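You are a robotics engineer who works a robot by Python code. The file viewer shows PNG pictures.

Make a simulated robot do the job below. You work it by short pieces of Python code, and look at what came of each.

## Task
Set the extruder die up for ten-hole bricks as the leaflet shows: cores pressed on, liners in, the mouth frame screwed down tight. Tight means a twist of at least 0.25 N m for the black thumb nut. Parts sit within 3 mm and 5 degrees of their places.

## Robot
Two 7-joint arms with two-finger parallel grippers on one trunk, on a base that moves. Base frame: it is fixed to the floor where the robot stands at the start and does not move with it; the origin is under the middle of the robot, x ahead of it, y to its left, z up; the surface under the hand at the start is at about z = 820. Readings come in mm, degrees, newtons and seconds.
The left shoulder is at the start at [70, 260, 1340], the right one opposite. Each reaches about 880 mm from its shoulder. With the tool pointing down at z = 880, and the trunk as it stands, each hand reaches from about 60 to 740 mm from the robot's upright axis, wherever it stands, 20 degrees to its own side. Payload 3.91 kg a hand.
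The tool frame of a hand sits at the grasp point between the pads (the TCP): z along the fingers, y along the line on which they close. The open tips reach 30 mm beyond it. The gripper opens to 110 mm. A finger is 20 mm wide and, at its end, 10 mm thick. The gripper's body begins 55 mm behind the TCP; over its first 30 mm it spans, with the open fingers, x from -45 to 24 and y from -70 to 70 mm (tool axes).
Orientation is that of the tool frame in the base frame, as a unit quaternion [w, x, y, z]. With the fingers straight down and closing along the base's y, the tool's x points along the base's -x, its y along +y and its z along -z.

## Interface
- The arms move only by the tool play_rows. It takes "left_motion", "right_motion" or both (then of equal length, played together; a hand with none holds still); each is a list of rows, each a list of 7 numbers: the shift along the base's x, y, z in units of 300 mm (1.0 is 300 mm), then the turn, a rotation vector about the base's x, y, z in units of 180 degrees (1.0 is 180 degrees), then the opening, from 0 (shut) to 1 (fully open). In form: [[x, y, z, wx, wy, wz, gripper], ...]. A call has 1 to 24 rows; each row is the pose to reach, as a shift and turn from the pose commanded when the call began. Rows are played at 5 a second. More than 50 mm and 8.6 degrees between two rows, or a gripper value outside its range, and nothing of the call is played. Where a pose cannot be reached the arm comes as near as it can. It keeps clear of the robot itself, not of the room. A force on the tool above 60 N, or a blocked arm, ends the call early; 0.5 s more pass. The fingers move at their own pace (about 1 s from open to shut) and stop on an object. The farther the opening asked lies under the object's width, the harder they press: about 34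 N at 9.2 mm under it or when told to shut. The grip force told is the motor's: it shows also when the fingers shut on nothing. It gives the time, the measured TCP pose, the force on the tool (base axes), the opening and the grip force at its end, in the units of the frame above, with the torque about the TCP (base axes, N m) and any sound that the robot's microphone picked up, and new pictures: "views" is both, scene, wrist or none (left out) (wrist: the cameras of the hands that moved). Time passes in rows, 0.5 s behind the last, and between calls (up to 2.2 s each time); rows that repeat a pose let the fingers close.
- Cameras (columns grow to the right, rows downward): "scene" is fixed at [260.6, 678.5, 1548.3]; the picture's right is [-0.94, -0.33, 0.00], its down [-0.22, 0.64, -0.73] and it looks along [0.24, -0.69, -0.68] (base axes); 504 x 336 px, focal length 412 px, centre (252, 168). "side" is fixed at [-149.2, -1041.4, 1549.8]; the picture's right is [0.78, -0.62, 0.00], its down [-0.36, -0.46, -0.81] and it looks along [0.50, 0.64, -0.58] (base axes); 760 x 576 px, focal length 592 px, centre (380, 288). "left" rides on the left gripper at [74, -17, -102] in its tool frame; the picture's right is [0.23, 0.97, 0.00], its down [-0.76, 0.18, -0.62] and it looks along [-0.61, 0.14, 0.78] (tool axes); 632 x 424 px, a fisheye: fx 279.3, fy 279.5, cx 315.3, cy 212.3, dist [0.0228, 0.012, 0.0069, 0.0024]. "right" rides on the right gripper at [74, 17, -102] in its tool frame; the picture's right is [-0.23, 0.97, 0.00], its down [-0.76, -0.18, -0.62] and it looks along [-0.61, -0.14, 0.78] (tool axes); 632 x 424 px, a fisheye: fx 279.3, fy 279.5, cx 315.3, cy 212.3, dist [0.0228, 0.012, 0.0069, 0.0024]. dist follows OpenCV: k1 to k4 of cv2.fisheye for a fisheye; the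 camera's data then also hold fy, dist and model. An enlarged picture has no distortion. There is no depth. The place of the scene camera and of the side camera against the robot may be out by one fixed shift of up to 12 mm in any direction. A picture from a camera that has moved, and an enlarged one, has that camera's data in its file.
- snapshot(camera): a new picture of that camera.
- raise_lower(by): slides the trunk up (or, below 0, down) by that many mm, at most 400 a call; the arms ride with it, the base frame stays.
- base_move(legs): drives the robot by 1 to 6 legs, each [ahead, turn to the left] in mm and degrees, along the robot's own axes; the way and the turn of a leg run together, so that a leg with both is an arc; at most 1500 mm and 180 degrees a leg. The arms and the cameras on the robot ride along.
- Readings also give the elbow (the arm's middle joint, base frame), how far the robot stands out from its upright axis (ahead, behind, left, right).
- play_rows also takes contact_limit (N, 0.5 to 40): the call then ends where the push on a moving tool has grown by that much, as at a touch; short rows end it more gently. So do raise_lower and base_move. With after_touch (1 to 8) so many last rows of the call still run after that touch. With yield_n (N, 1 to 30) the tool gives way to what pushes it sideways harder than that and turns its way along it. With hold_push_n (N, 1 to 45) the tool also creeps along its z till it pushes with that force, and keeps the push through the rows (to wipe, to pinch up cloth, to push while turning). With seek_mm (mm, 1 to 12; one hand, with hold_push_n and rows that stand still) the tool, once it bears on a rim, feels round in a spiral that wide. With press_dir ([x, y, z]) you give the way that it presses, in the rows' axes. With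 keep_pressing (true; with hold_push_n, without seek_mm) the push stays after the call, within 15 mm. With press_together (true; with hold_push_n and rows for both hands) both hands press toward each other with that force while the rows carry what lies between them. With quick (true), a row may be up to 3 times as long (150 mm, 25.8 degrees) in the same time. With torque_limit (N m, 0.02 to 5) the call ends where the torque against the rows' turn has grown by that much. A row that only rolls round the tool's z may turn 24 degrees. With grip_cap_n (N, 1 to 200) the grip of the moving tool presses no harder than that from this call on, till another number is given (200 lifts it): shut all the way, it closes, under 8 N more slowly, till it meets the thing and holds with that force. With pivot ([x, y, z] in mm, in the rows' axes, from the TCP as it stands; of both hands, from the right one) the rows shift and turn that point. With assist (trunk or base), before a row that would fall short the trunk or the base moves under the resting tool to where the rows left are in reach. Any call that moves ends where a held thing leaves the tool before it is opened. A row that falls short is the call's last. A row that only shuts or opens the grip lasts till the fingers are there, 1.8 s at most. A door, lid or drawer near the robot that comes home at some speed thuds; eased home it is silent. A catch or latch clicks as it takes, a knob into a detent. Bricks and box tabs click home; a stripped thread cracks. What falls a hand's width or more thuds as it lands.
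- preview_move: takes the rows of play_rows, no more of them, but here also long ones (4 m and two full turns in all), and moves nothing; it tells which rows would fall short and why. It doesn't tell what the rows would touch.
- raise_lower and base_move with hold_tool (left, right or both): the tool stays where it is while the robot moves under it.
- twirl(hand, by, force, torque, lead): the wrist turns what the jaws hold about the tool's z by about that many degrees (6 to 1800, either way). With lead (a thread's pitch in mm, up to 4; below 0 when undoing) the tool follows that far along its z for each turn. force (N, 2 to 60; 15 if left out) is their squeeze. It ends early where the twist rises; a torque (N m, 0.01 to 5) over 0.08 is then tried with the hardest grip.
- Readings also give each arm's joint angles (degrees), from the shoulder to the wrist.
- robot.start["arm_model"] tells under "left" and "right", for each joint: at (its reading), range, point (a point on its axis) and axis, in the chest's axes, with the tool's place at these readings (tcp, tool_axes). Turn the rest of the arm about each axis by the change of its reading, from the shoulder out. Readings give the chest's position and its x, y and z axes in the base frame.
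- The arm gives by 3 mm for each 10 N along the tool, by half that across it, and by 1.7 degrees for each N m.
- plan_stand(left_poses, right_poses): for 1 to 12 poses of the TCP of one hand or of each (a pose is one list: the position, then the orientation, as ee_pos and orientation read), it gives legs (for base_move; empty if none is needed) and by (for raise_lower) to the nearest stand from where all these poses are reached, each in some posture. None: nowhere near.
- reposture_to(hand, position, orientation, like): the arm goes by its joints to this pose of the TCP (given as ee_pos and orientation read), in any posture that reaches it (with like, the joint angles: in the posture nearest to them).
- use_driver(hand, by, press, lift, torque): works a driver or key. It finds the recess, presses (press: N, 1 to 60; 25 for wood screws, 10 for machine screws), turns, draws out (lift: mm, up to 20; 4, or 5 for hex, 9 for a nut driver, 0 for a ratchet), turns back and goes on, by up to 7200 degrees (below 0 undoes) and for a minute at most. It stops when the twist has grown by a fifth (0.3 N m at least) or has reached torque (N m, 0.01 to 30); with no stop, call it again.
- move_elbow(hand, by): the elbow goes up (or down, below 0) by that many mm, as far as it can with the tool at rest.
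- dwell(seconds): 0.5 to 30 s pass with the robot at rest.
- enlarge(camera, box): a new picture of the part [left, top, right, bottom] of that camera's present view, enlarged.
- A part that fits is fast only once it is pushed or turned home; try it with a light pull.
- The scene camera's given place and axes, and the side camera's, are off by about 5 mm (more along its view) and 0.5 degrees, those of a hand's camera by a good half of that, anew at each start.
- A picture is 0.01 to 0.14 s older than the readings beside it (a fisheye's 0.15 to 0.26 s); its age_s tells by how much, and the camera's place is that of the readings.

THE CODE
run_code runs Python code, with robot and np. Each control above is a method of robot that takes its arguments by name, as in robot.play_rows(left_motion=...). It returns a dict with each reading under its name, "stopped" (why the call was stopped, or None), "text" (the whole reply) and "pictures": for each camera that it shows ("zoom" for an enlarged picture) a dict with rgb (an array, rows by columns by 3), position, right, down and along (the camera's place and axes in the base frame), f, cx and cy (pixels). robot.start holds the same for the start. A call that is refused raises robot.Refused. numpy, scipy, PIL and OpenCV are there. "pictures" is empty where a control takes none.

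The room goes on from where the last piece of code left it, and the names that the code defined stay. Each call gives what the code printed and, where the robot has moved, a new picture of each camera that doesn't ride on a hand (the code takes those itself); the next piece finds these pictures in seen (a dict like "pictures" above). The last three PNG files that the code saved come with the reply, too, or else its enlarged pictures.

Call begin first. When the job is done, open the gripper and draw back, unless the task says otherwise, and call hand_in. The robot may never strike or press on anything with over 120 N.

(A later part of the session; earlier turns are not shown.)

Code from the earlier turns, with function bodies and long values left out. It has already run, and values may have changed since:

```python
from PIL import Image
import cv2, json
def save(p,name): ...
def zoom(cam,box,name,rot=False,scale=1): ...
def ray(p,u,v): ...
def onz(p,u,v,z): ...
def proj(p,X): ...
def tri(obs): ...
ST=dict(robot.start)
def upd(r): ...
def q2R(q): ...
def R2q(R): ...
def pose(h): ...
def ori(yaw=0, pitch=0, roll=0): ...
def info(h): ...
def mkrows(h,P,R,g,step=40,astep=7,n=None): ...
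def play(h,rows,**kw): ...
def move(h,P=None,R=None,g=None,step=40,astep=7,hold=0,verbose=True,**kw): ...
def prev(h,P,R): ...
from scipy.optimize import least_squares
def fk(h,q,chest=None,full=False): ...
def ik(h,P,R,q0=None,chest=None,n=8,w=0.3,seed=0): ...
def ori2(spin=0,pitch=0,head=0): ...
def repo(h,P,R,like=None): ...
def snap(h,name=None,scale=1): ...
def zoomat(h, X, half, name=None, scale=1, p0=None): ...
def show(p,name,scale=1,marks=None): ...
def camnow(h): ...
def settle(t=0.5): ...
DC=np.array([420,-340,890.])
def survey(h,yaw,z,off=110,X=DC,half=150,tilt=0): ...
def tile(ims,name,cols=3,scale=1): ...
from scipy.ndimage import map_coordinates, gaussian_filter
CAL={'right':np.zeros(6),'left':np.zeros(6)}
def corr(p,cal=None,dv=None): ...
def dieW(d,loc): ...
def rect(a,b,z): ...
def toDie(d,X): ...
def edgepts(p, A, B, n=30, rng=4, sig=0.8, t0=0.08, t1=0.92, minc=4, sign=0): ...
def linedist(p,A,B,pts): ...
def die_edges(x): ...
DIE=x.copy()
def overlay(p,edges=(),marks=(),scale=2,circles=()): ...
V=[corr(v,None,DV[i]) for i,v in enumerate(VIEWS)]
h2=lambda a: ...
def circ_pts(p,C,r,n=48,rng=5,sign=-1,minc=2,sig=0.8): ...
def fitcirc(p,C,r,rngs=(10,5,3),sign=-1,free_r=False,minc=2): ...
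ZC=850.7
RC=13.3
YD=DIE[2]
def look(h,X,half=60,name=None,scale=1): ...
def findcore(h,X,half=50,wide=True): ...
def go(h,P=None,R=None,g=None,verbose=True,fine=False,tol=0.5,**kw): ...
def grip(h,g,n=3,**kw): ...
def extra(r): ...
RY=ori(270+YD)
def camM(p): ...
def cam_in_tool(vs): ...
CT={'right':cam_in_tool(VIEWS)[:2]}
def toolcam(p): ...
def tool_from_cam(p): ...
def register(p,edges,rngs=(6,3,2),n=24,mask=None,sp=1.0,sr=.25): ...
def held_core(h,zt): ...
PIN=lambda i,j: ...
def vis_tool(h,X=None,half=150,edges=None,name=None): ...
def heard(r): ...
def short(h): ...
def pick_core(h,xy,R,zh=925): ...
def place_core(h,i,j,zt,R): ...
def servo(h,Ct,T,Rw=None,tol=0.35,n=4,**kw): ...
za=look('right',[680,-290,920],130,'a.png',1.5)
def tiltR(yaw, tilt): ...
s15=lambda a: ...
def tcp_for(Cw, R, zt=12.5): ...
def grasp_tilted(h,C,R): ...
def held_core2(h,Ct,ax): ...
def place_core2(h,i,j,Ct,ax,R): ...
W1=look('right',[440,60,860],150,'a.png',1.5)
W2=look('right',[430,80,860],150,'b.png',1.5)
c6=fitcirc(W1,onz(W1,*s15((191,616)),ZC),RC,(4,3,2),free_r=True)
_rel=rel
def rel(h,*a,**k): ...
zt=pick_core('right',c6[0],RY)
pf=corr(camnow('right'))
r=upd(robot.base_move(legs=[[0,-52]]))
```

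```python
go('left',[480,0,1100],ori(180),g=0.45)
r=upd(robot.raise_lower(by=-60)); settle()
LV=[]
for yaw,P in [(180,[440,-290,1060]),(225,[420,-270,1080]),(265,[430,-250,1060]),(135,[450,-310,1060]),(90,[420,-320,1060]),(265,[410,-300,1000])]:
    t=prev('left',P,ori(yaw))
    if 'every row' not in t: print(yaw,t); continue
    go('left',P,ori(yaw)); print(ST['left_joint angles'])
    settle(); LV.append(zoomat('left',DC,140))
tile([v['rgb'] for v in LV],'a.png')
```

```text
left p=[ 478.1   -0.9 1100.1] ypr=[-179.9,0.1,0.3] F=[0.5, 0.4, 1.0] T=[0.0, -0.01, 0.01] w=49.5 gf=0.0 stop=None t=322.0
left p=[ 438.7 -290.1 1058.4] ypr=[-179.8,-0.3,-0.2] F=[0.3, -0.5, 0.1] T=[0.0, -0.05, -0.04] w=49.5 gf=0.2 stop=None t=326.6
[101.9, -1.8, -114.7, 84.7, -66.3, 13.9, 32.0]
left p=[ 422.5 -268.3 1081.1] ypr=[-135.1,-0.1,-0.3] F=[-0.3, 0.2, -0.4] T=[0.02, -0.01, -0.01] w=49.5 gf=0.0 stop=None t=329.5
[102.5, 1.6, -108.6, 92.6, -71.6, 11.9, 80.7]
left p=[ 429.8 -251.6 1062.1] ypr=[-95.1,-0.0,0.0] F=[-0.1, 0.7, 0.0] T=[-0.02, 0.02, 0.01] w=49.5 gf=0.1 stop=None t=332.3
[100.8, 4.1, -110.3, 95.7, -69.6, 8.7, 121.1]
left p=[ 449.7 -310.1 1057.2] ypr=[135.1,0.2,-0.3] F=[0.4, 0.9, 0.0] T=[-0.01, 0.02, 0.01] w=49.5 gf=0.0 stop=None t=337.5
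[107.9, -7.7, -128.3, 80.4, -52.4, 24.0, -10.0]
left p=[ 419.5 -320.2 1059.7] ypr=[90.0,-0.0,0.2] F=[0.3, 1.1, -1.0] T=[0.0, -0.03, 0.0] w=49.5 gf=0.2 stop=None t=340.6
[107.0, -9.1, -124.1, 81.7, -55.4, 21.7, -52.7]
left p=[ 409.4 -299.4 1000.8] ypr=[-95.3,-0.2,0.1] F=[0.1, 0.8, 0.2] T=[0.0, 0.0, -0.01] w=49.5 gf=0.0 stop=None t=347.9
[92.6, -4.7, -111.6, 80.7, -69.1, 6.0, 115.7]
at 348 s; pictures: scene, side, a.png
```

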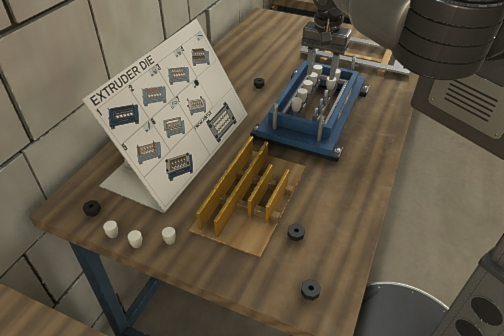

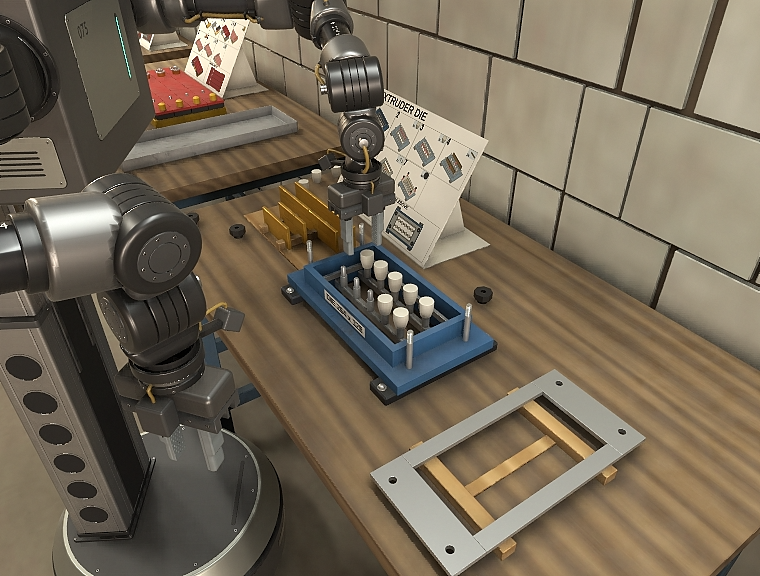

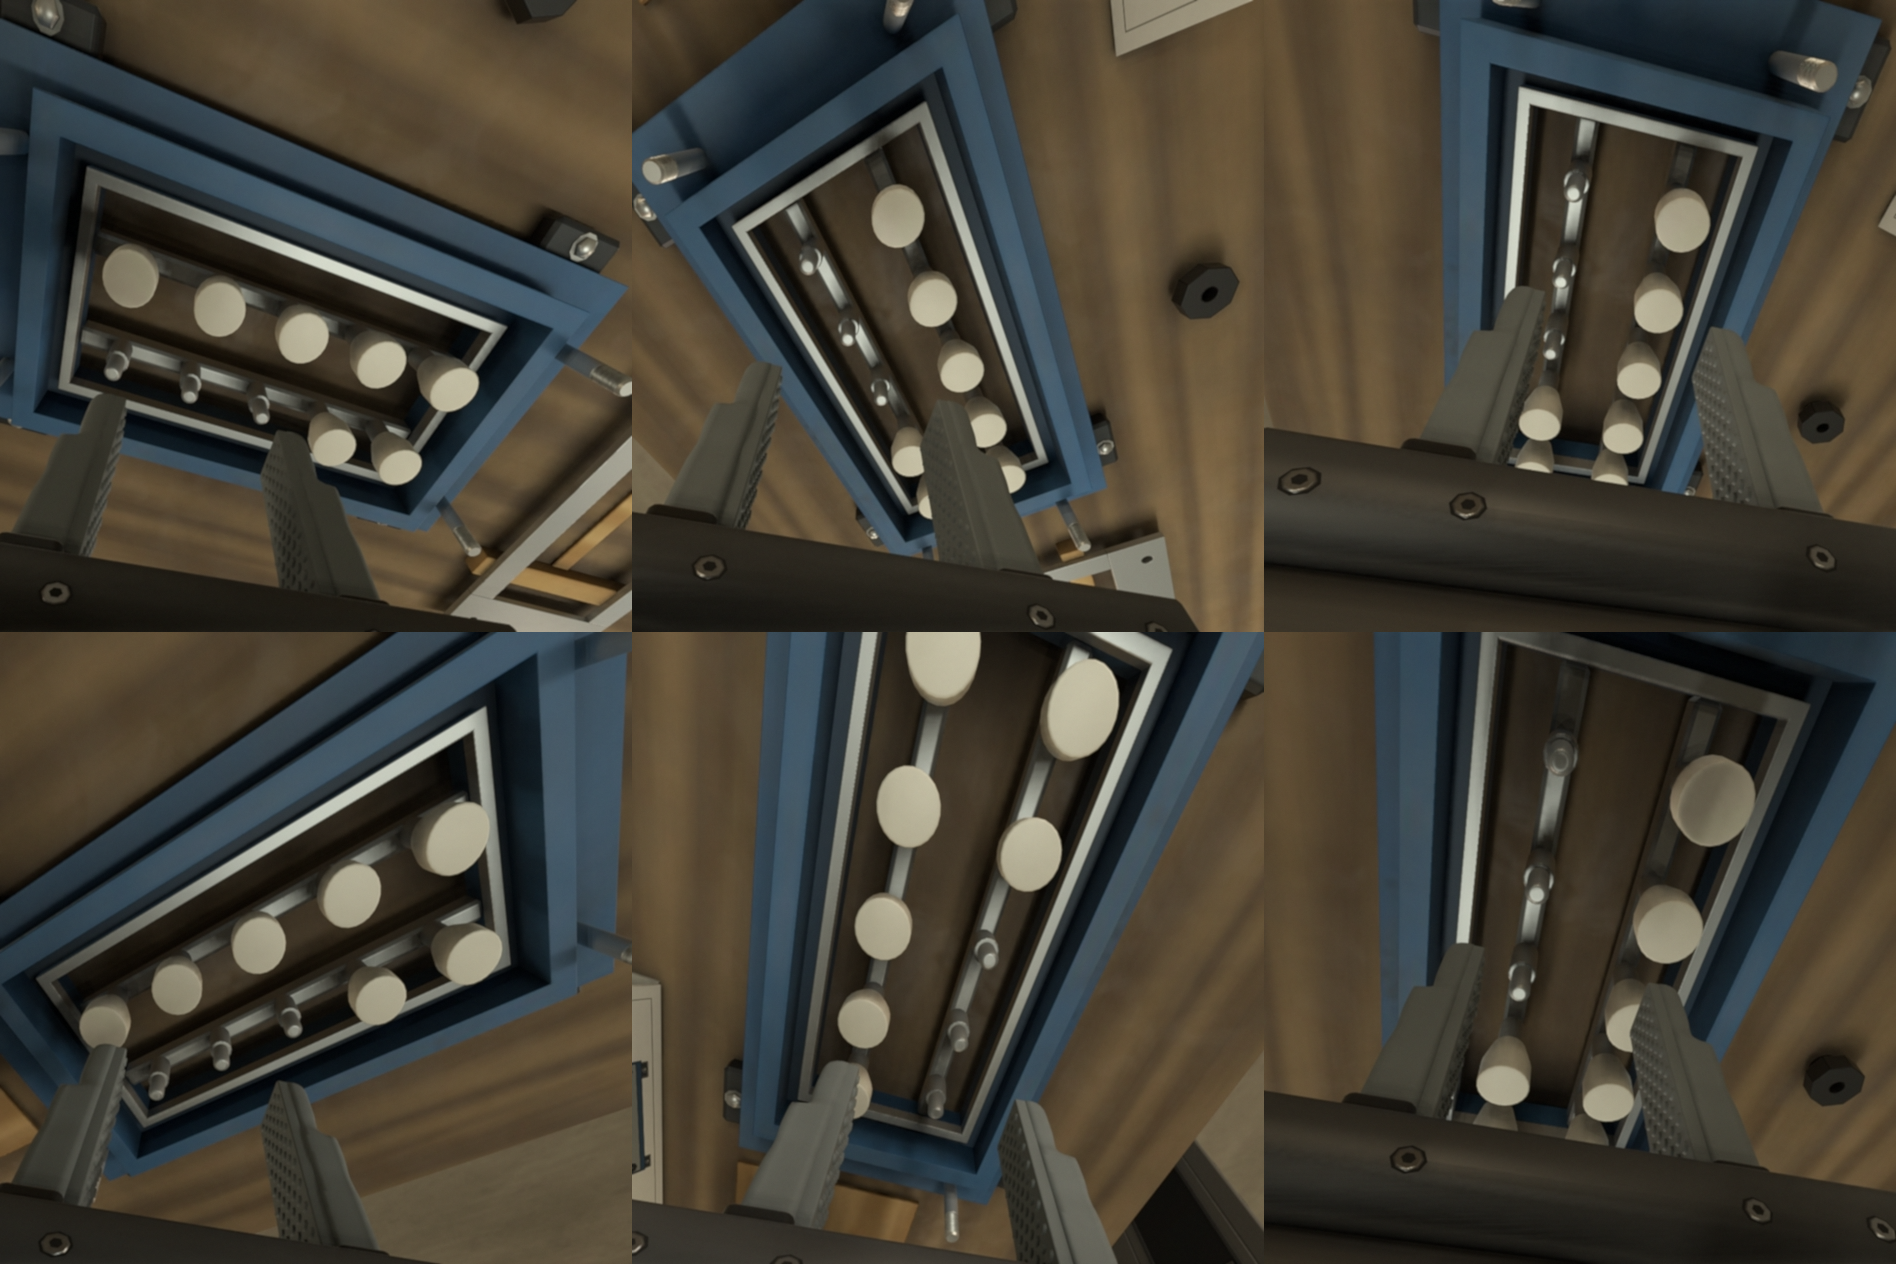

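```python
RO=dieW(DIE,rect(*DIE[3:6]))
pk=[(0,0,86,167),(0,1,507,326),(0,3,57,389),(1,0,293,102),(1,3,100,228),(1,1,416,462),(2,3,256,87),(2,0,493,147),(3,1,486,76),(3,0,36,345),(3,3,144,494),(4,2,539,18),(4,3,335,511),(5,0,545,72)]
o=least_squares(lambda c:np.r_[np.concatenate([proj(corr(LV[i],c),RO[k])-[u,v] for i,k,u,v in pk]),c[:3]/3,c[3:]/.3],np.zeros(6)); print(o.x,o.fun.std())
CAL['left']=o.x.copy()
for it in range(2):
    D=[]
    for v in LV:
        pr,dv,ni,nn=register(corr(v),die_edges(DIE),rngs=(4,3,2)); D.append(dv); print(dv,ni,nn,camM(pr)@dv[:3])
    CAL['left']=CAL['left']+np.mean(D,0); print(CAL['left'])
print(cam_in_tool(LV)); 
tl,Rl,_=cam_in_tool(LV); CT['left']=(tl,Rl)
print(CT['right'][0])
```

```text
[ 5.45 -2.37 -6.23 -0.35 -0.69  0.  ] 1.7749974345874493
[-2.12  1.2  -0.3   0.24  0.31 -0.01] 281 325 [-1.21  1.89  1.  ]
[-0.15  0.15 -0.28  0.07  0.23 -0.01] 296 311 [-0.09  0.13  0.31]
[ 0.02  0.87  0.4   0.18  0.26 -0.01] 233 268 [ 0.15 -0.92  0.23]
[-1.45  0.98  0.49 -0.03  0.08  0.07] 278 312 [-0.13  1.8   0.25]
[-1.07  1.69 -0.77 -0.01  0.05 -0.15] 194 243 [0.85 1.04 1.67]
[-0.19  1.23 -0.27  0.08  0.1  -0.14] 158 201 [-0.08 -0.81  0.98]
[ 4.63 -1.35 -6.35 -0.26 -0.51 -0.04]
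[-1.71  0.56 -0.    0.23  0.2   0.06] 294 325 [-0.81  1.56  0.36]
[-0.03 -0.19  0.01  0.1   0.16  0.1 ] 296 312 [ 0.05  0.13 -0.12]
[0.31 0.19 0.49 0.14 0.17 0.08] 236 268 [ 0.37 -0.4  -0.26]
[-1.35  0.56  0.89 -0.01  0.01  0.16] 286 313 [-0.12  1.68 -0.33]
[-0.97  1.38 -0.06 -0.01 -0.03 -0.05] 190 245 [0.72 1.22 0.92]
[ 0.35  0.41 -0.12  0.03 -0.01 -0.09] 165 204 [ 0.38 -0.2   0.35]
[ 4.06 -0.86 -6.15 -0.18 -0.43  0.  ]
(array([  73.1 ,  -16.98, -102.72]), Rotation.from_matrix(array([[ 0.23, -0.76, -0.61],
                            [ 0.97,  0.18,  0.14],
                            [ 0.  , -0.62,  0.78]])), array([0.6 , 0.84, 0.51]))
[  74.35   16.65 -102.74]
at 348 s; pictures: none, as the robot has not moved
```

```python
def jointcal(h,vs,cal0):
    OBS=[];E=die_edges(DIE)
    for i,v in enumerate(vs):
        pr,dv,ni,nn=register(corr(v,cal0),E,rngs=(4,3,2),sp=3,sr=.6)
        for k,(A,B) in enumerate(E):
            pts=edgepts(pr,A,B,n=20,rng=2,minc=3)
            if len(pts)>3:
                pts=pts[np.abs(linedist(pr,A,B,pts))<.8]
                if len(pts)>3: OBS.append((i,k,pts))
    n=len(vs)
    def res(y):
        d=DIE.copy(); d[:3]+=y[6:9]; E=die_edges(d); D=y[9:].reshape(n,6); ps=[corr(vs[i],y[:6],D[i]) for i in range(n)]
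        return np.r_[np.concatenate([linedist(ps[i],*E[k],pts) for i,k,pts in OBS]),y[:3]/3,y[3:6]/.3,y[6:8]/3,y[8]/.3,(D[:,:3]/.4).ravel(),(D[:,3:]/.08).ravel()]
    o=least_squares(res,np.r_[cal0,0,0,0,np.zeros(6*n)]); print(o.x[:9],o.fun.std()); print(o.x[9:].reshape(n,6)); return o.x
y=jointcal('left',LV,CAL['left']); CAL['left']=y[:6]
y=jointcal('left',LV,CAL['left']); CAL['left']=y[:6]
pr,dv,ni,nn=register(corr(LV[5]),die_edges(DIE))
Image.fromarray(overlay(pr,die_edges(DIE),marks=[PIN(-1,j) for j in range(0,3)],circles=[(PIN(1,j)+[0,0,13.5],RC) for j in range(3)],scale=1.5)).save('a.png')
```

```text
[ 2.65  0.21 -5.42 -0.08 -0.12  0.   -0.82 -1.25  0.17] 0.3151351334612148
[[-0.09 -0.16  0.04  0.06  0.07 -0.03]
 [ 0.32 -0.02  0.2   0.    0.04  0.05]
 [ 0.04 -0.13  0.09  0.02  0.    0.  ]
 [ 0.11  0.    0.61 -0.02 -0.02  0.1 ]
 [-0.19  0.35 -0.78  0.03 -0.   -0.03]
 [-0.13 -0.04 -0.26 -0.1  -0.1  -0.1 ]]
[ 2.33  0.54 -5.24 -0.03 -0.09  0.03 -0.9  -1.1   0.15] 0.31230642951974547
[[-0.06 -0.23 -0.02  0.05  0.05 -0.03]
 [ 0.28 -0.07  0.06  0.01  0.04  0.05]
 [ 0.06 -0.23 -0.06  0.04  0.01  0.  ]
 [ 0.11 -0.01  0.64 -0.03 -0.03  0.09]
 [-0.13  0.38 -0.72  0.02  0.   -0.02]
 [-0.23  0.16  0.01 -0.09 -0.08 -0.1 ]]
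at 348 s; pictures: a.png
```

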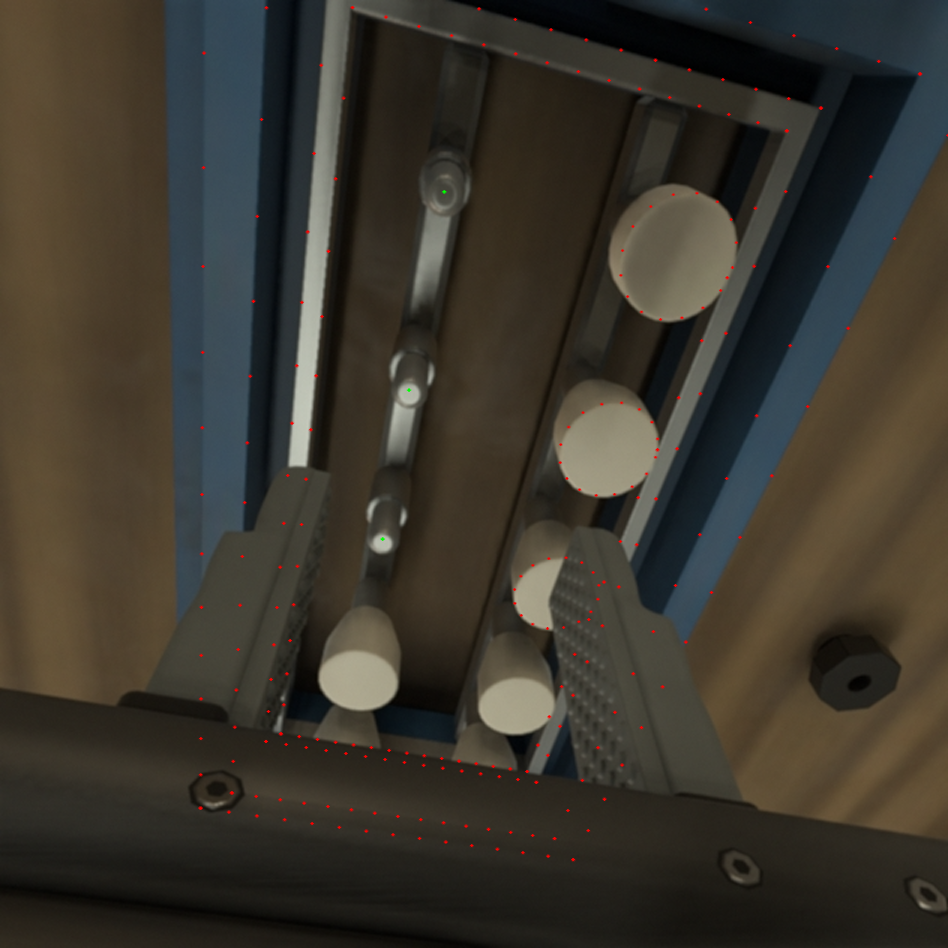

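```python
SEATED=[(1,j) for j in range(-2,3)]+[(-1,-2),(-1,-1)]
HELD={'left':[], 'right':[]}   # boxes in the tool frame
OCC=[]  # boxes in the die frame
def hitbox(o,X,lo,hi):
    d=X-o; d=np.where(np.abs(d)<1e-9,1e-9,d); t1=(lo-o)/d; t2=(hi-o)/d
    tn=np.minimum(t1,t2).max(-1); tf=np.maximum(t1,t2).min(-1); return (tn<tf)&(tf>0)&(tn<.995)
def visible(p,X,skip=None):
    X=np.atleast_2d(X); h=p['hand']; Pt,Rt=tool_from_cam(p); Xt=Rt.inv().apply(X-Pt); o=Rt.inv().apply(np.array(p['position'])-Pt)
    w=p.get('w',ST[h+'_width'])/2
    B=[((-47,-73,-130),(27,73,-53)),((-13,w-2,-60),(13,w+20,33)),((-13,-w-20,-60),(13,-w+2,33))]+HELD[h]
    v=np.ones(len(X),bool)
    for lo,hi in B: v&=~hitbox(o,Xt,np.array(lo,float),np.array(hi,float))
    Xd=toDie(DIE,X); od=toDie(DIE,p['position'])
    for (i,j) in SEATED:
        if skip==(i,j): continue
        v&=~hitbox(od,Xd,np.array([28*i-14,48*j-14,884.]),np.array([28*i+14,48*j+14,915.]))
    for lo,hi in OCC: v&=~hitbox(od,Xd,np.array(lo,float),np.array(hi,float))
    return v
def register(p,edges,rngs=(6,3,2),n=30,mask=None,sp=1.5,sr=.25,cores=True):
    dv=np.zeros(6); z=np.zeros(6)
    for rng in rngs:
        q=corr(p,z,dv); OB=[]; CB=[]
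        for A,B in edges:
            pts=edgepts(q,A,B,n=n,rng=rng,minc=3 if p['hand']=='right' else 2)
            if '_g' in q: p['_g']=q['_g']
            if len(pts)>2:
                pts=pts[visible(q,np.array([onz(q,u,v,A[2]) for u,v in pts]))]
                if len(pts)>1: OB.append((A,B,pts))
        if cores:
            for (i,j) in SEATED:
                C=PIN(i,j)+[0,0,13.5]; pts=circ_pts(q,C,RC,n=24,rng=rng,minc=4)
                if len(pts)>3:
                    W=np.array([onz(q,u,v,C[2]) for u,v in pts])
                    out=(W-C)[:,:2]@(C-q['position'])[:2]/RC/np.linalg.norm(C-q['position'])>0.12   # silhouette side only
                    pts=pts[visible(q,W,(i,j))&out]
                    if len(pts)>1: CB.append((C,pts,q['f']/np.linalg.norm(C-q['position'])))
        def res(y):
            q=corr(p,z,y); o=[linedist(q,A,B,pts) for A,B,pts in OB]
            for C,pts,sc in CB:
                d=np.stack([(pts[:,0]-q['cx'])/q['f'],(pts[:,1]-q['cy'])/q['f'],np.ones(len(pts))],1)@camM(q).T
                W=q['position']+d*((C[2]-q['position'][2])/d[:,2])[:,None]; o.append((np.linalg.norm((W-C)[:,:2],axis=1)-RC-.05)*sc*.6)
            return np.concatenate(o)
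        for k in range(4):
            r0=res(dv); w=1/np.sqrt(1+(r0/(rng/5))**2) if k else 1/np.sqrt(1+(r0/(rng/1.5))**2)
            o=least_squares(lambda y:np.r_[res(y)*w,y[:3]/sp,y[3:]/sr],dv); dv=o.x
    r0=res(dv); return corr(p,z,dv),dv,(np.abs(r0)<.6).sum(),len(r0)
y=jointcal('left',LV,CAL['left']); CAL['left']=y[:6]
pr,dv,ni,nn=register(corr(LV[5]),die_edges(DIE)); print(dv,ni,nn)
Image.fromarray(overlay(pr,die_edges(DIE),marks=[PIN(-1,j) for j in range(0,3)],circles=[(PIN(1,j)+[0,0,13.5],RC) for j in range(3)],scale=1.5)).save('a.png')
go('left',[500,50,1020],RY,verbose=False)
print(prev('left',[600,226,1000],RY))
go('left',[560,240,1020],RY); print(ST['left_joint angles'])
go('left',[640,260,1020],RY); print(ST['left_joint angles'])
WL=look('left',[690,230,850],150,'b.png',1.5)
```

```text
[ 2.14  0.54 -5.2  -0.02 -0.06  0.05 -0.88 -1.1   0.16] 0.30070870855037546
[[-0.04 -0.25 -0.03  0.05  0.05 -0.05]
 [ 0.29 -0.05  0.03  0.01  0.04  0.05]
 [ 0.09 -0.22 -0.09  0.04  0.01 -0.  ]
 [ 0.12  0.02  0.62 -0.03 -0.03  0.08]
 [-0.14  0.39 -0.7   0.01 -0.   -0.02]
 [-0.28  0.13  0.07 -0.07 -0.06 -0.06]]
[ 0.89 -0.63 -0.5   0.04 -0.11  0.12] 134 183
every row is in reach
left p=[ 558.8  240.8 1020.1] ypr=[-94.3,-0.1,-0.2] F=[-0.9, -0.5, 0.5] T=[-0.02, -0.01, -0.02] w=49.5 gf=0.1 stop=None t=353.8
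[105.1, 86.0, -119.2, 122.1, -77.4, -6.3, 65.7]
left p=[ 639.9  258.1 1016.6] ypr=[-94.5,0.6,0.2] F=[-0.4, -0.3, -0.1] T=[-0.02, -0.02, -0.03] w=49.5 gf=0.1 stop=None t=356.2
[102.8, 81.3, -117.9, 102.0, -74.2, -1.1, 50.7]
at 356 s; pictures: scene, side, a.png, b.png
```

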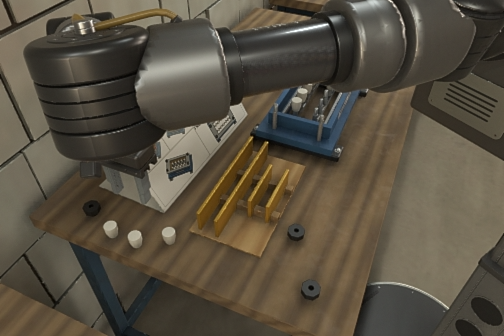

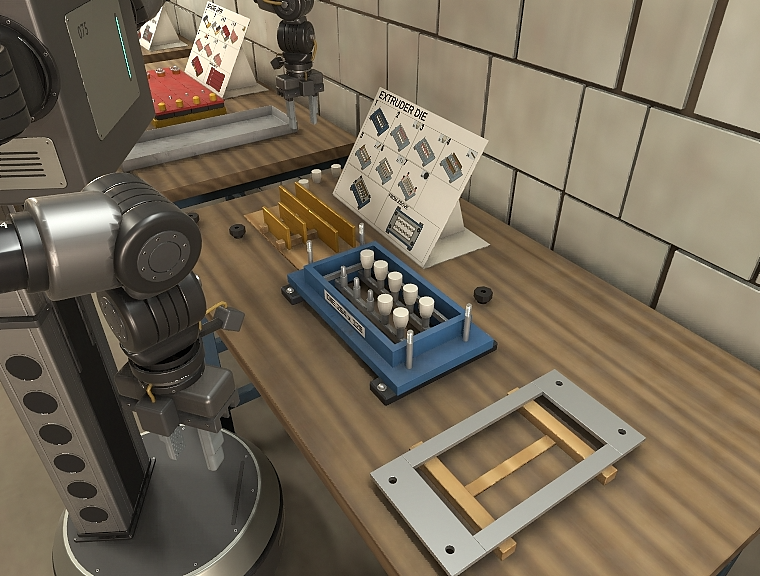

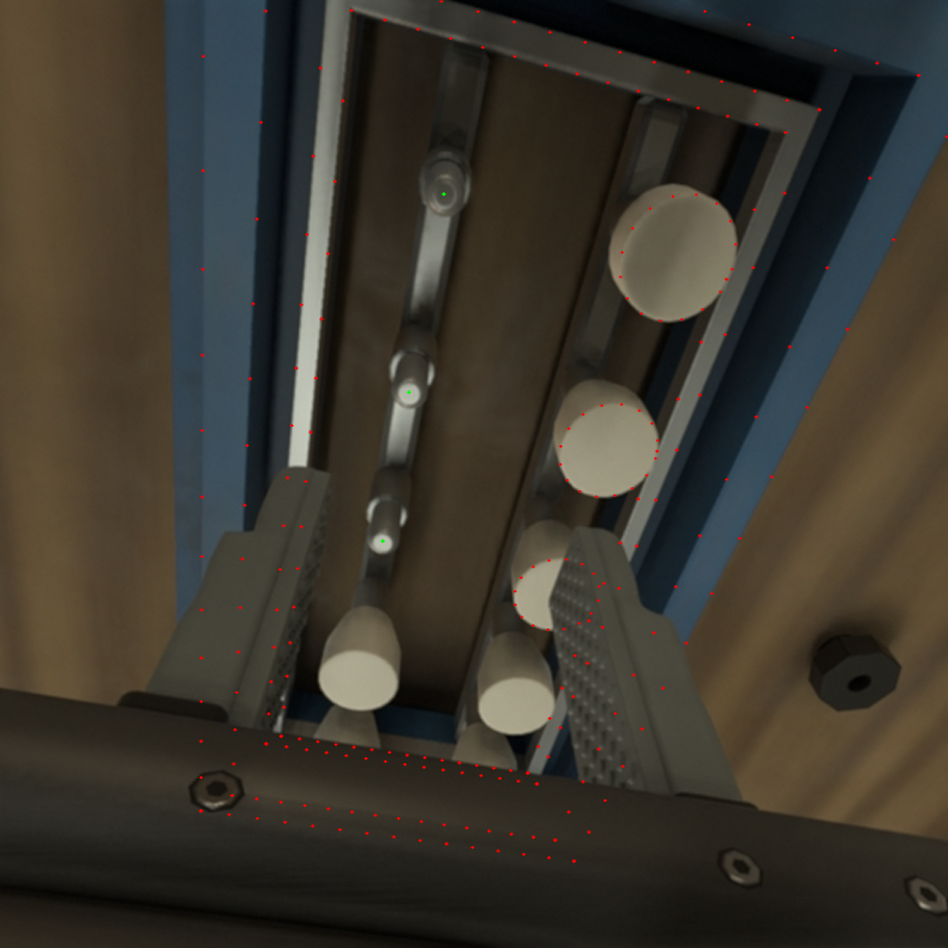

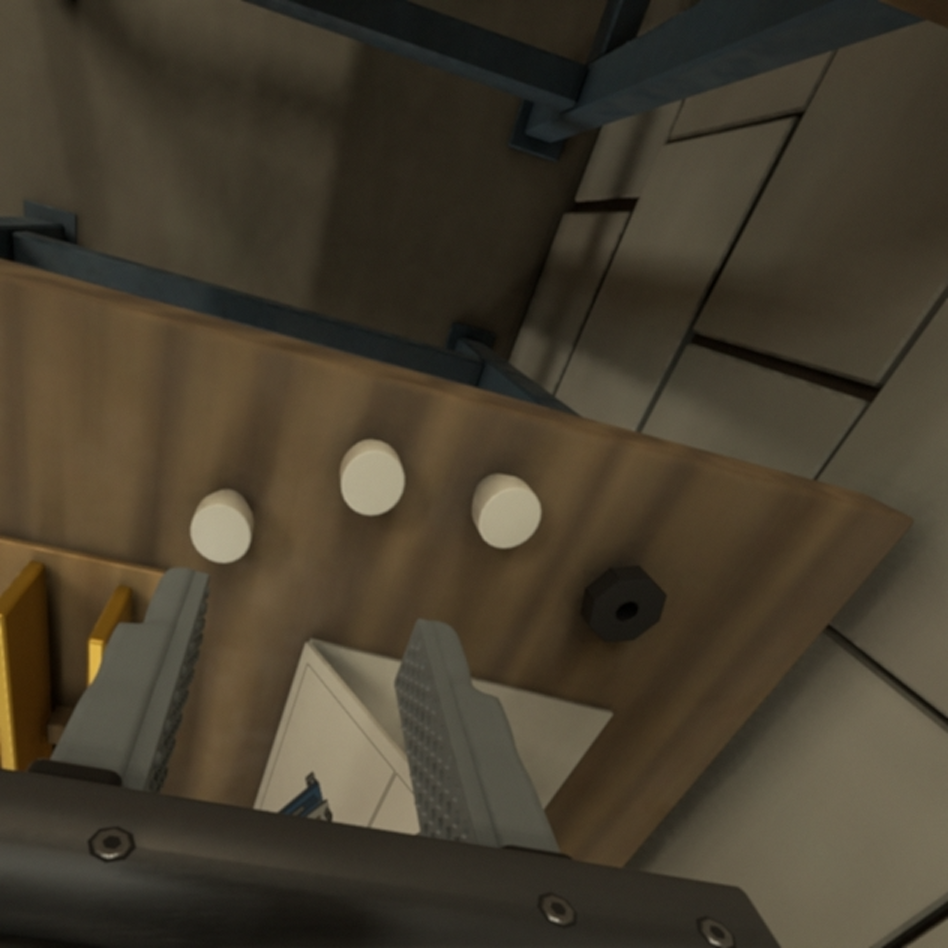

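```python
CL=[fitcirc(WL,onz(WL,*s15(a),ZC),RC,(4,3,2),free_r=True) for a in [(221,534),(372,483),(508,517)]]; print(CL)
print('nut',onz(WL,*s15((627,611)),841.5),'leaflet',onz(WL,*s15((308,640)),823),onz(WL,*s15((613,711)),823),'table corner',onz(WL,*s15((912,520)),820))
print(prev('left',[CL[0][0][0],CL[0][0][1],860],RY))
go('left',[CL[0][0][0],CL[0][0][1]+10,980],RY,verbose=False)
zt=pick_core('left',CL[0][0],RY); print(zt)
go('left',[580,230,1005],RY,verbose=False)
Ct,rr,n,q=held_core('left',zt); print(Ct,rr,n); Image.fromarray(overlay(q,circles=[(Ct,rr)],scale=1)).save('a.png')
```

```text
[(array([607.12, 222.31, 850.7 ]), np.float64(13.401869490861932), np.int64(45)), (array([669.18, 254.09, 850.7 ]), np.float64(13.469045576517274), np.int64(43)), (array([731.41, 248.58, 850.7 ]), np.float64(13.487322732398408), np.int64(43))]
nut [809.09 209.68 841.5 ] leaflet [655.81 158.05 823.  ] [843.3  137.32 823.  ] table corner [937.22 267.76 820.  ]
every row is in reach
 core [607.12 223.49 850.7 ] 13.36 48
  d [  3.96   0.42 -22.87] 48
  d [-0.69  0.38  1.36] 46
 gripped p=[607.1 220.9 860.9] F=[-0.6, -0.3, 0.6] w=26.1 gf=34.1 t=363.4
10.93841374098281
[-0.21  0.24 10.94] 12.897105114531515 42
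at 367 s; pictures: scene, side, a.png
```

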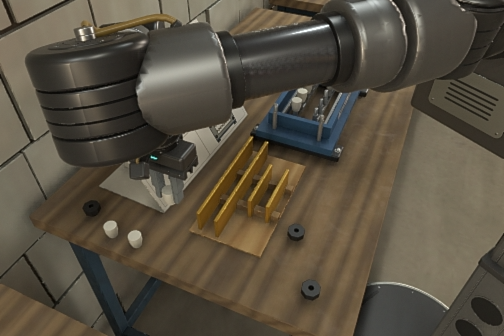

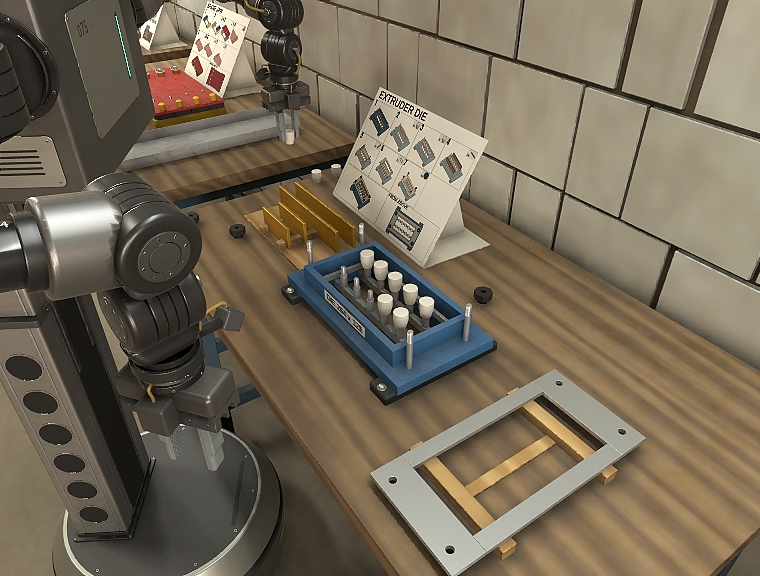

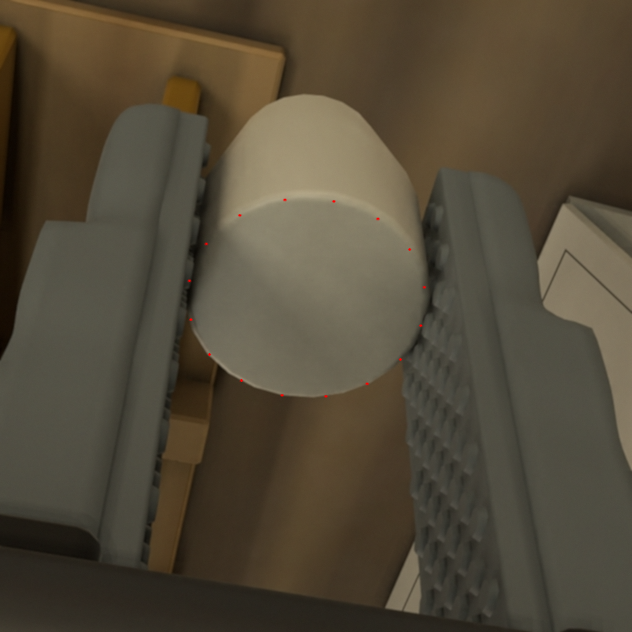

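```python
def place_left(j,zt):
    HELD['left']=[((-16,-16,zt-2),(16,16,zt+33))]
    go('left',[480,0,1005],RY,verbose=False)
    t=prev('left',PIN(-1,j)+[0,0,20],RY); print(t); assert 'every row' in t
    place_core('left',-1,j,zt,RY); SEATED.append((-1,j)); HELD['left']=[]
place_left(0,zt)
```

```text
every row is in reach
 held [-0.15  0.32 10.94] 12.91 42
  servo [-3.1   0.02 -8.09] [0.05 0.3  0.18] dv [ 1.25 -0.43 -0.48 -0.05 -0.13  0.1 ] 153 read-vis [-0.08 -1.46  0.08]
  servo [ 0.32  1.24 -0.1 ] [ 0.09 -0.18  0.15] dv [ 0.84 -0.84 -0.64 -0.03 -0.09  0.04] 130 read-vis [-1.11 -2.66 -0.44]
  servo [-0.45  0.57 -0.4 ] [ 0.11 -0.11  0.14] dv [ 1.34  0.53 -0.51 -0.07 -0.15  0.05] 138 read-vis [-0.32 -1.45 -0.94]
 down p=[ 395.4 -341.1  925.7] F=[0.8, 3.5, 1.9] w=26.1 gf=34.2 t=380.0 ['heard: snap']
 depth [  0.42  -0.13 -16.53]
 press p=[ 395.5 -341.2  925.7] F=[1.1, 3.5, 2.4] w=26.1 gf=34.0 t=382.6 []
 depth [  0.41  -0.13 -16.6 ]
 seated [ 0.1  -0.29 13.5 ] 13.32 47
at 387 s; pictures: scene, side, a.png
```

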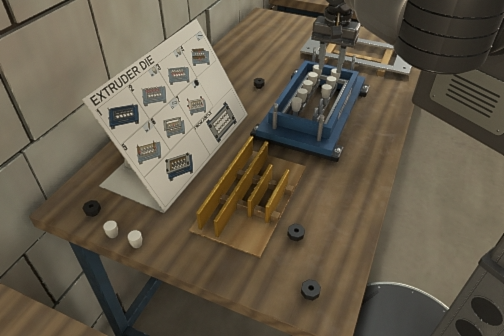

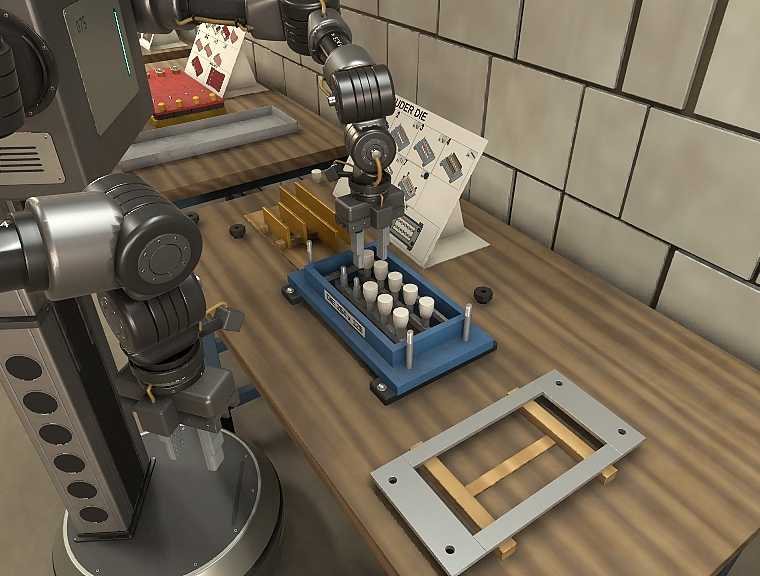

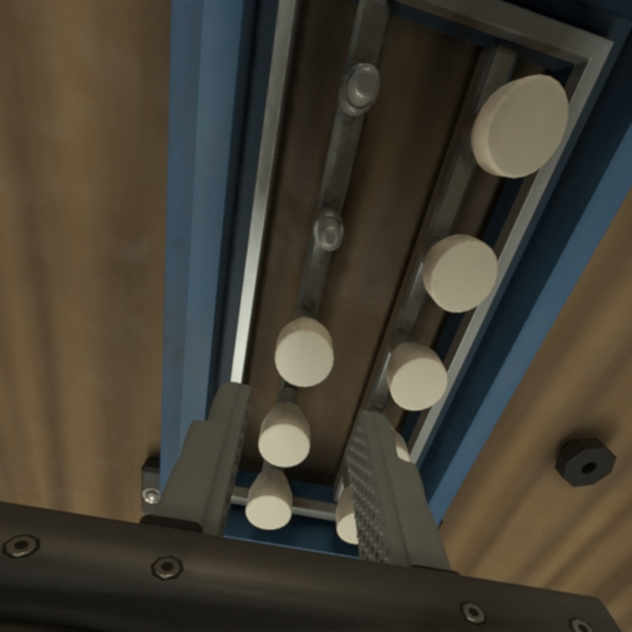

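```python
def fetch_left(xy):
    go('left',[480,0,1005],RY,verbose=False); go('left',[570,240,1005],RY,verbose=False)
    t=prev('left',[xy[0],xy[1],860],RY); print(t); assert 'every row' in t
    go('left',[xy[0],xy[1]+10,980],RY,verbose=False)
    zt=pick_core('left',xy,RY)
    go('left',[xy[0]-30,xy[1]+10,990],RY,verbose=False)
    go('left',[570,240,1005],RY,verbose=False)
    return zt
zt=fetch_left(CL[1][0]); place_left(1,zt)
```

```text
every row is in reach
 core [669.6  253.46 850.7 ] 13.36 46
  d [ -0.49  -0.89 -20.43] 46
  d [ 0.41 -3.78 -2.9 ] 48
  d [-0.29  2.16  2.15] 47
 gripped p=[669.7 255.5 864.4] F=[0.0, 0.1, 1.2] w=25.5 gf=34.1 t=402.0
every row is in reach
 held [-0.3   0.27 12.82] 12.75 42
  servo [-3.04 -0.17 -7.48] [-0.31  0.01 -0.05] dv [ 0.8  -1.07 -0.6   0.04 -0.08  0.12] 168 read-vis [-1.74 -1.96  0.5 ]
  servo [ 0.58  1.3  -0.8 ] [ 0.15  0.14 -0.08] dv [ 0.33 -0.95 -1.03  0.07 -0.13  0.1 ] 158 read-vis [-1.63 -1.05  0.48]
  servo [ 0.27 -0.54 -0.24] [ 0.09  0.16 -0.1 ] dv [ 0.81 -0.94 -0.4   0.02 -0.07  0.05] 153 read-vis [-1.82 -1.03 -0.76]
 down p=[ 398.2 -293.   928.2] F=[4.2, -2.3, 0.7] w=25.5 gf=34.1 t=419.1 ['heard: snap']
 depth [  0.47   0.34 -15.55]
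 press p=[ 398.3 -293.   928.2] F=[1.8, -1.1, 0.0] w=25.5 gf=33.6 t=421.6 []
 depth [  0.39   0.3  -15.51]
 seated [ 0.04 -0.48 13.5 ] 13.31 47
at 425 s; pictures: scene, side, a.png
```

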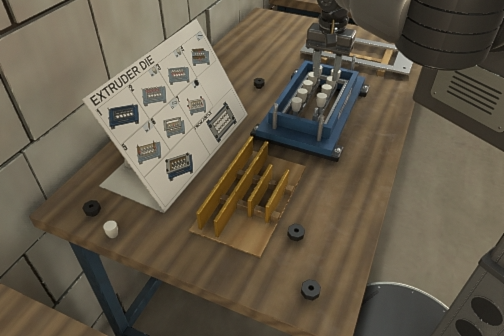

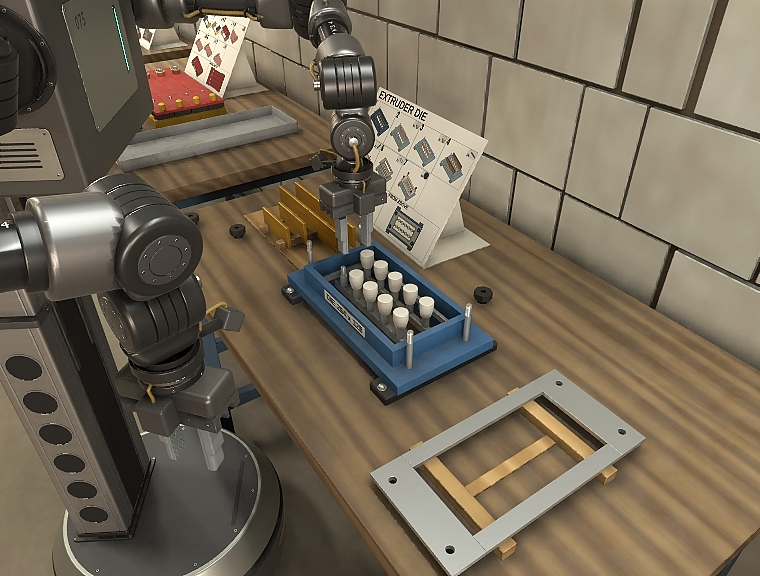

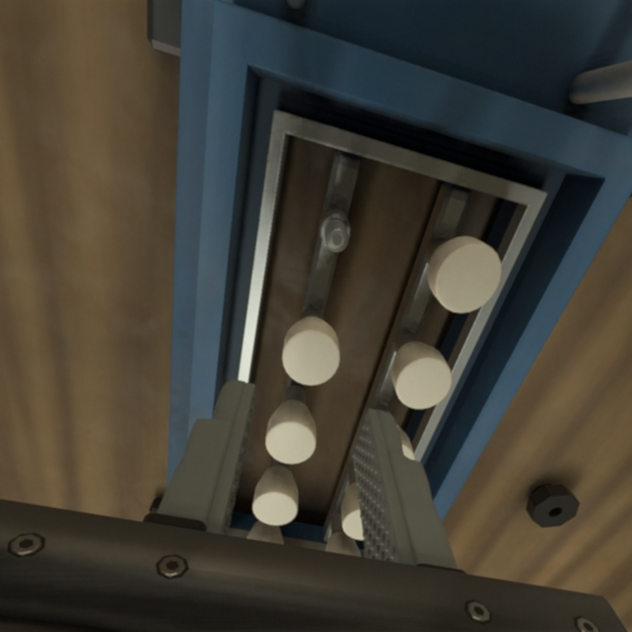

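```python
zt=fetch_left(CL[2][0]); place_left(2,zt)
```

```text
every row is in reach
 core [731.55 247.85 850.7 ] 13.42 46
  d [  0.07   0.27 -25.  ] 46
  d [-0.55 -0.06 -0.54] 47
 gripped p=[732.1 247.5 863.5] F=[0.5, 0.3, -0.3] w=25.5 gf=34.0 t=438.1
every row is in reach
 held [-0.68  0.38 12.84] 12.93 40
  servo [-1.2   1.44 -5.7 ] [ 0.06  0.03 -0.  ] dv [ 1.5   0.19  0.3   0.03 -0.    0.18] 172 read-vis [ 0.55 -1.67  1.36]
  servo [-0.52 -0.18 -0.3 ] [ 0.01 -0.02  0.03] dv [ 0.77 -0.49  0.17  0.12  0.01  0.16] 159 read-vis [-1.31 -2.25 -0.75]
 down p=[ 401.6 -245.6  927.8] F=[-2.9, -3.4, 0.7] w=25.5 gf=33.8 t=454.7 ['heard: snap']
 depth [  0.22  -0.54 -16.99]
 press p=[ 401.7 -245.8  927.8] F=[-3.1, 1.1, 3.2] w=25.5 gf=33.8 t=457.1 []
 depth [  0.26  -0.44 -17.05]
 seated [-0.02 -0.16 13.5 ] 13.34 46
at 461 s; pictures: scene, side, a.png
```

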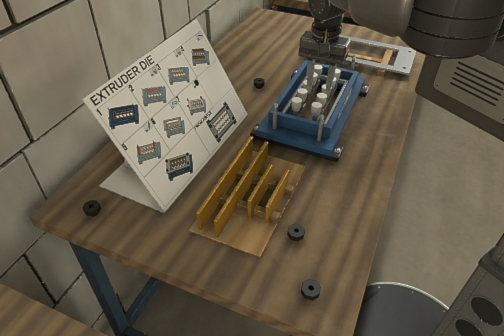

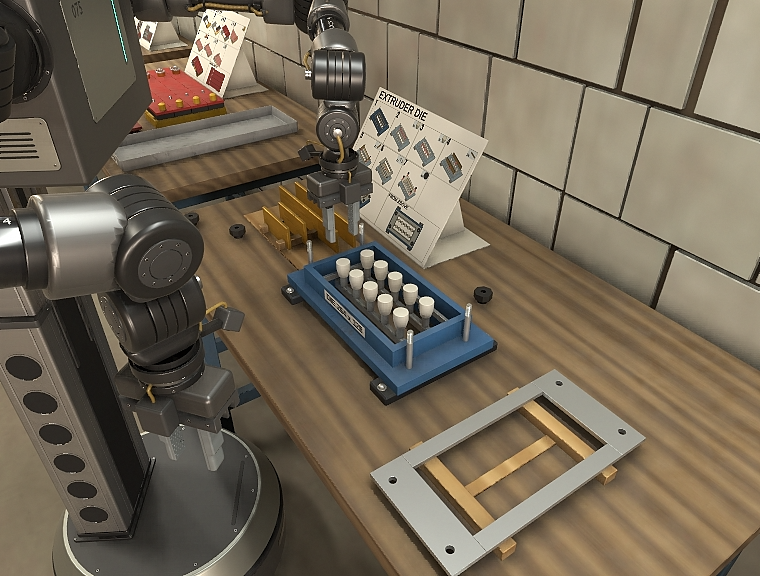

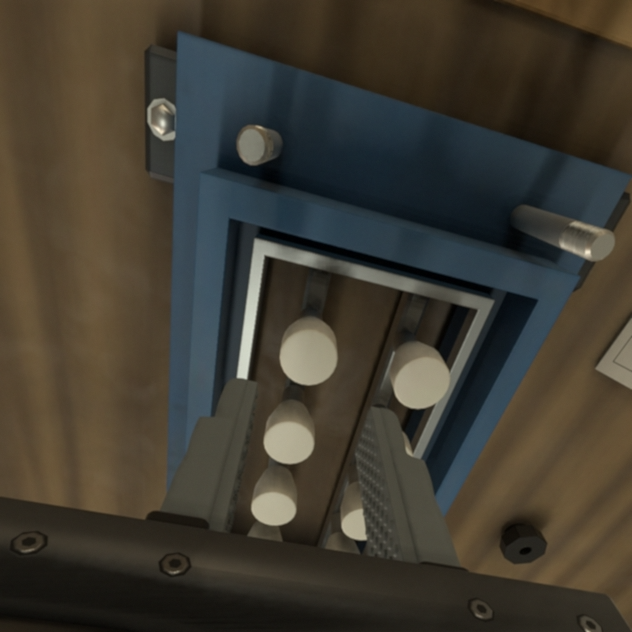

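```python
def octa(c,th,R,z): 
    a=np.radians(th+22.5+45*np.arange(8)); return np.stack([c[0]+R*np.cos(a),c[1]+R*np.sin(a),np.full(8,z)],1)
def fitnut(p,X,ztop=841.3,th=None,R=20.,H=14.,freeR=False,thr=None):
    # dark blob contour vs silhouette of the octagonal head; th = direction of a flat's normal
    im=gaussian_filter(np.asarray(p['rgb']).astype(float),(1,1,0)); sat=im[...,0]-im[...,2]
    u,v=proj(p,[X[0],X[1],ztop]); sc=p['f']/np.linalg.norm(np.array([X[0],X[1],ztop])-p['position'])
    m=((sat<(thr or 9))&(im.mean(2)<85)).astype('uint8'); m=cv2.morphologyEx(m,cv2.MORPH_OPEN,np.ones((5,5),'uint8'))
    cs,_=cv2.findContours(m,cv2.RETR_EXTERNAL,cv2.CHAIN_APPROX_NONE)
    c=max(cs,key=lambda c:cv2.pointPolygonTest(c,(float(u),float(v)),True)); pts=c[::3,0].astype(float)
    def res(y):
        r=y[3] if freeR else R
        P=np.r_[proj(p,octa(y,y[2],r,ztop)),proj(p,octa(y,y[2],r,ztop-H))]
        from scipy.spatial import ConvexHull
        eq=ConvexHull(P).equations; return (pts@eq[:,:2].T+eq[:,2]).max(1)/sc
    best=None
    for t0 in ([th] if th is not None else [0,15,30]):
        o=least_squares(res,[X[0],X[1],t0]+([R] if freeR else []),loss='cauchy',f_scale=1.)
        o=least_squares(res,o.x,loss='cauchy',f_scale=.25)
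        if best is None or o.cost<best.cost: best=o
    y=best.x; y[2]=(y[2]+22.5)%45-22.5
    return y,(np.abs(best.fun)<.4).mean()
def nutedges(y,ztop=841.3,R=20.,H=14.):
    R=y[3] if len(y)>3 else R; E=[]
    for z in (ztop,ztop-H):
        o=octa(y,y[2],R,z); E+=[(o[k],o[(k+1)%8]) for k in range(8)]
    return E
for p,X in [(W2,[356,123]),(W1,[295,246]),(za,[620,-420]),(WL,[809,209.7]),(V[4],[621,-420])]:
    print(fitnut(p,X,freeR=True))
y,_=fitnut(W2,[356,123],freeR=True); Image.fromarray(overlay(W2,nutedges(y),scale=4)[900:1450,400:950]).save('a.png')
```

```text
(array([355.25, 123.05,  -1.17,  16.82]), np.float64(0.5208333333333334))
(array([295.9 , 247.07,   5.03,  16.13]), np.float64(0.5))
(array([ 621.43, -418.77,   18.17,   16.75]), np.float64(0.5471698113207547))
(array([810.6 , 209.54, -19.17,  15.14]), np.float64(0.35555555555555557))
(array([ 622.21, -421.34,   18.53,   16.29]), np.float64(0.2727272727272727))
at 461 s; pictures: a.png
```

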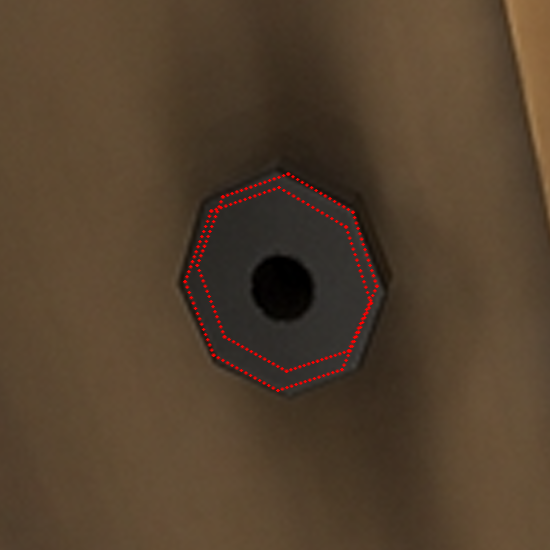

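```python
go('left',[480,0,1005],RY,verbose=False); go('left',[600,260,1005],RY,verbose=False)
r=upd(robot.raise_lower(by=-60)); settle(); print(ST['chest position'],ST['right_ee_pos'])
RN=tiltR(265,18); N4=np.array([809.5,209.7,841.3])
G=np.array([N4[0],N4[1],834])-RN.apply([0,0,22]); H=G+RN.apply([0,0,-65]); print(G,H)
print(prev('left',H,RN)); print(prev('left',G,RN))
go('left',[720,270,980],RN,g=0.55); go('left',H,RN,step=20); print(ST['left_joint angles'],ST['left_elbow'])
pn=look('left',N4,55,'a.png'); snap('left','b.png',1.5)
```

```text
[0.5, -0.2, 1309.3] [-37.8, -578.8, 970.2]
[810.09 216.47 854.92] [811.84 236.48 916.74]
every row is in reach
every row is in reach
left p=[717.2 269.9 978.9] ypr=[-95.1,18.3,0.3] F=[-0.1, 0.2, 0.3] T=[-0.04, -0.03, 0.0] w=60.7 gf=0.0 stop=None t=470.1
left p=[813.  239.2 917.5] ypr=[-95.0,18.0,0.1] F=[0.3, -0.8, 0.8] T=[0.04, 0.01, -0.02] w=60.7 gf=0.0 stop=None t=472.6
[77.3, 49.1, -123.6, 22.4, -53.9, 52.0, 20.3] [568.4, 249.7, 1233.8]
at 473 s; pictures: scene, side, a.png, b.png
```

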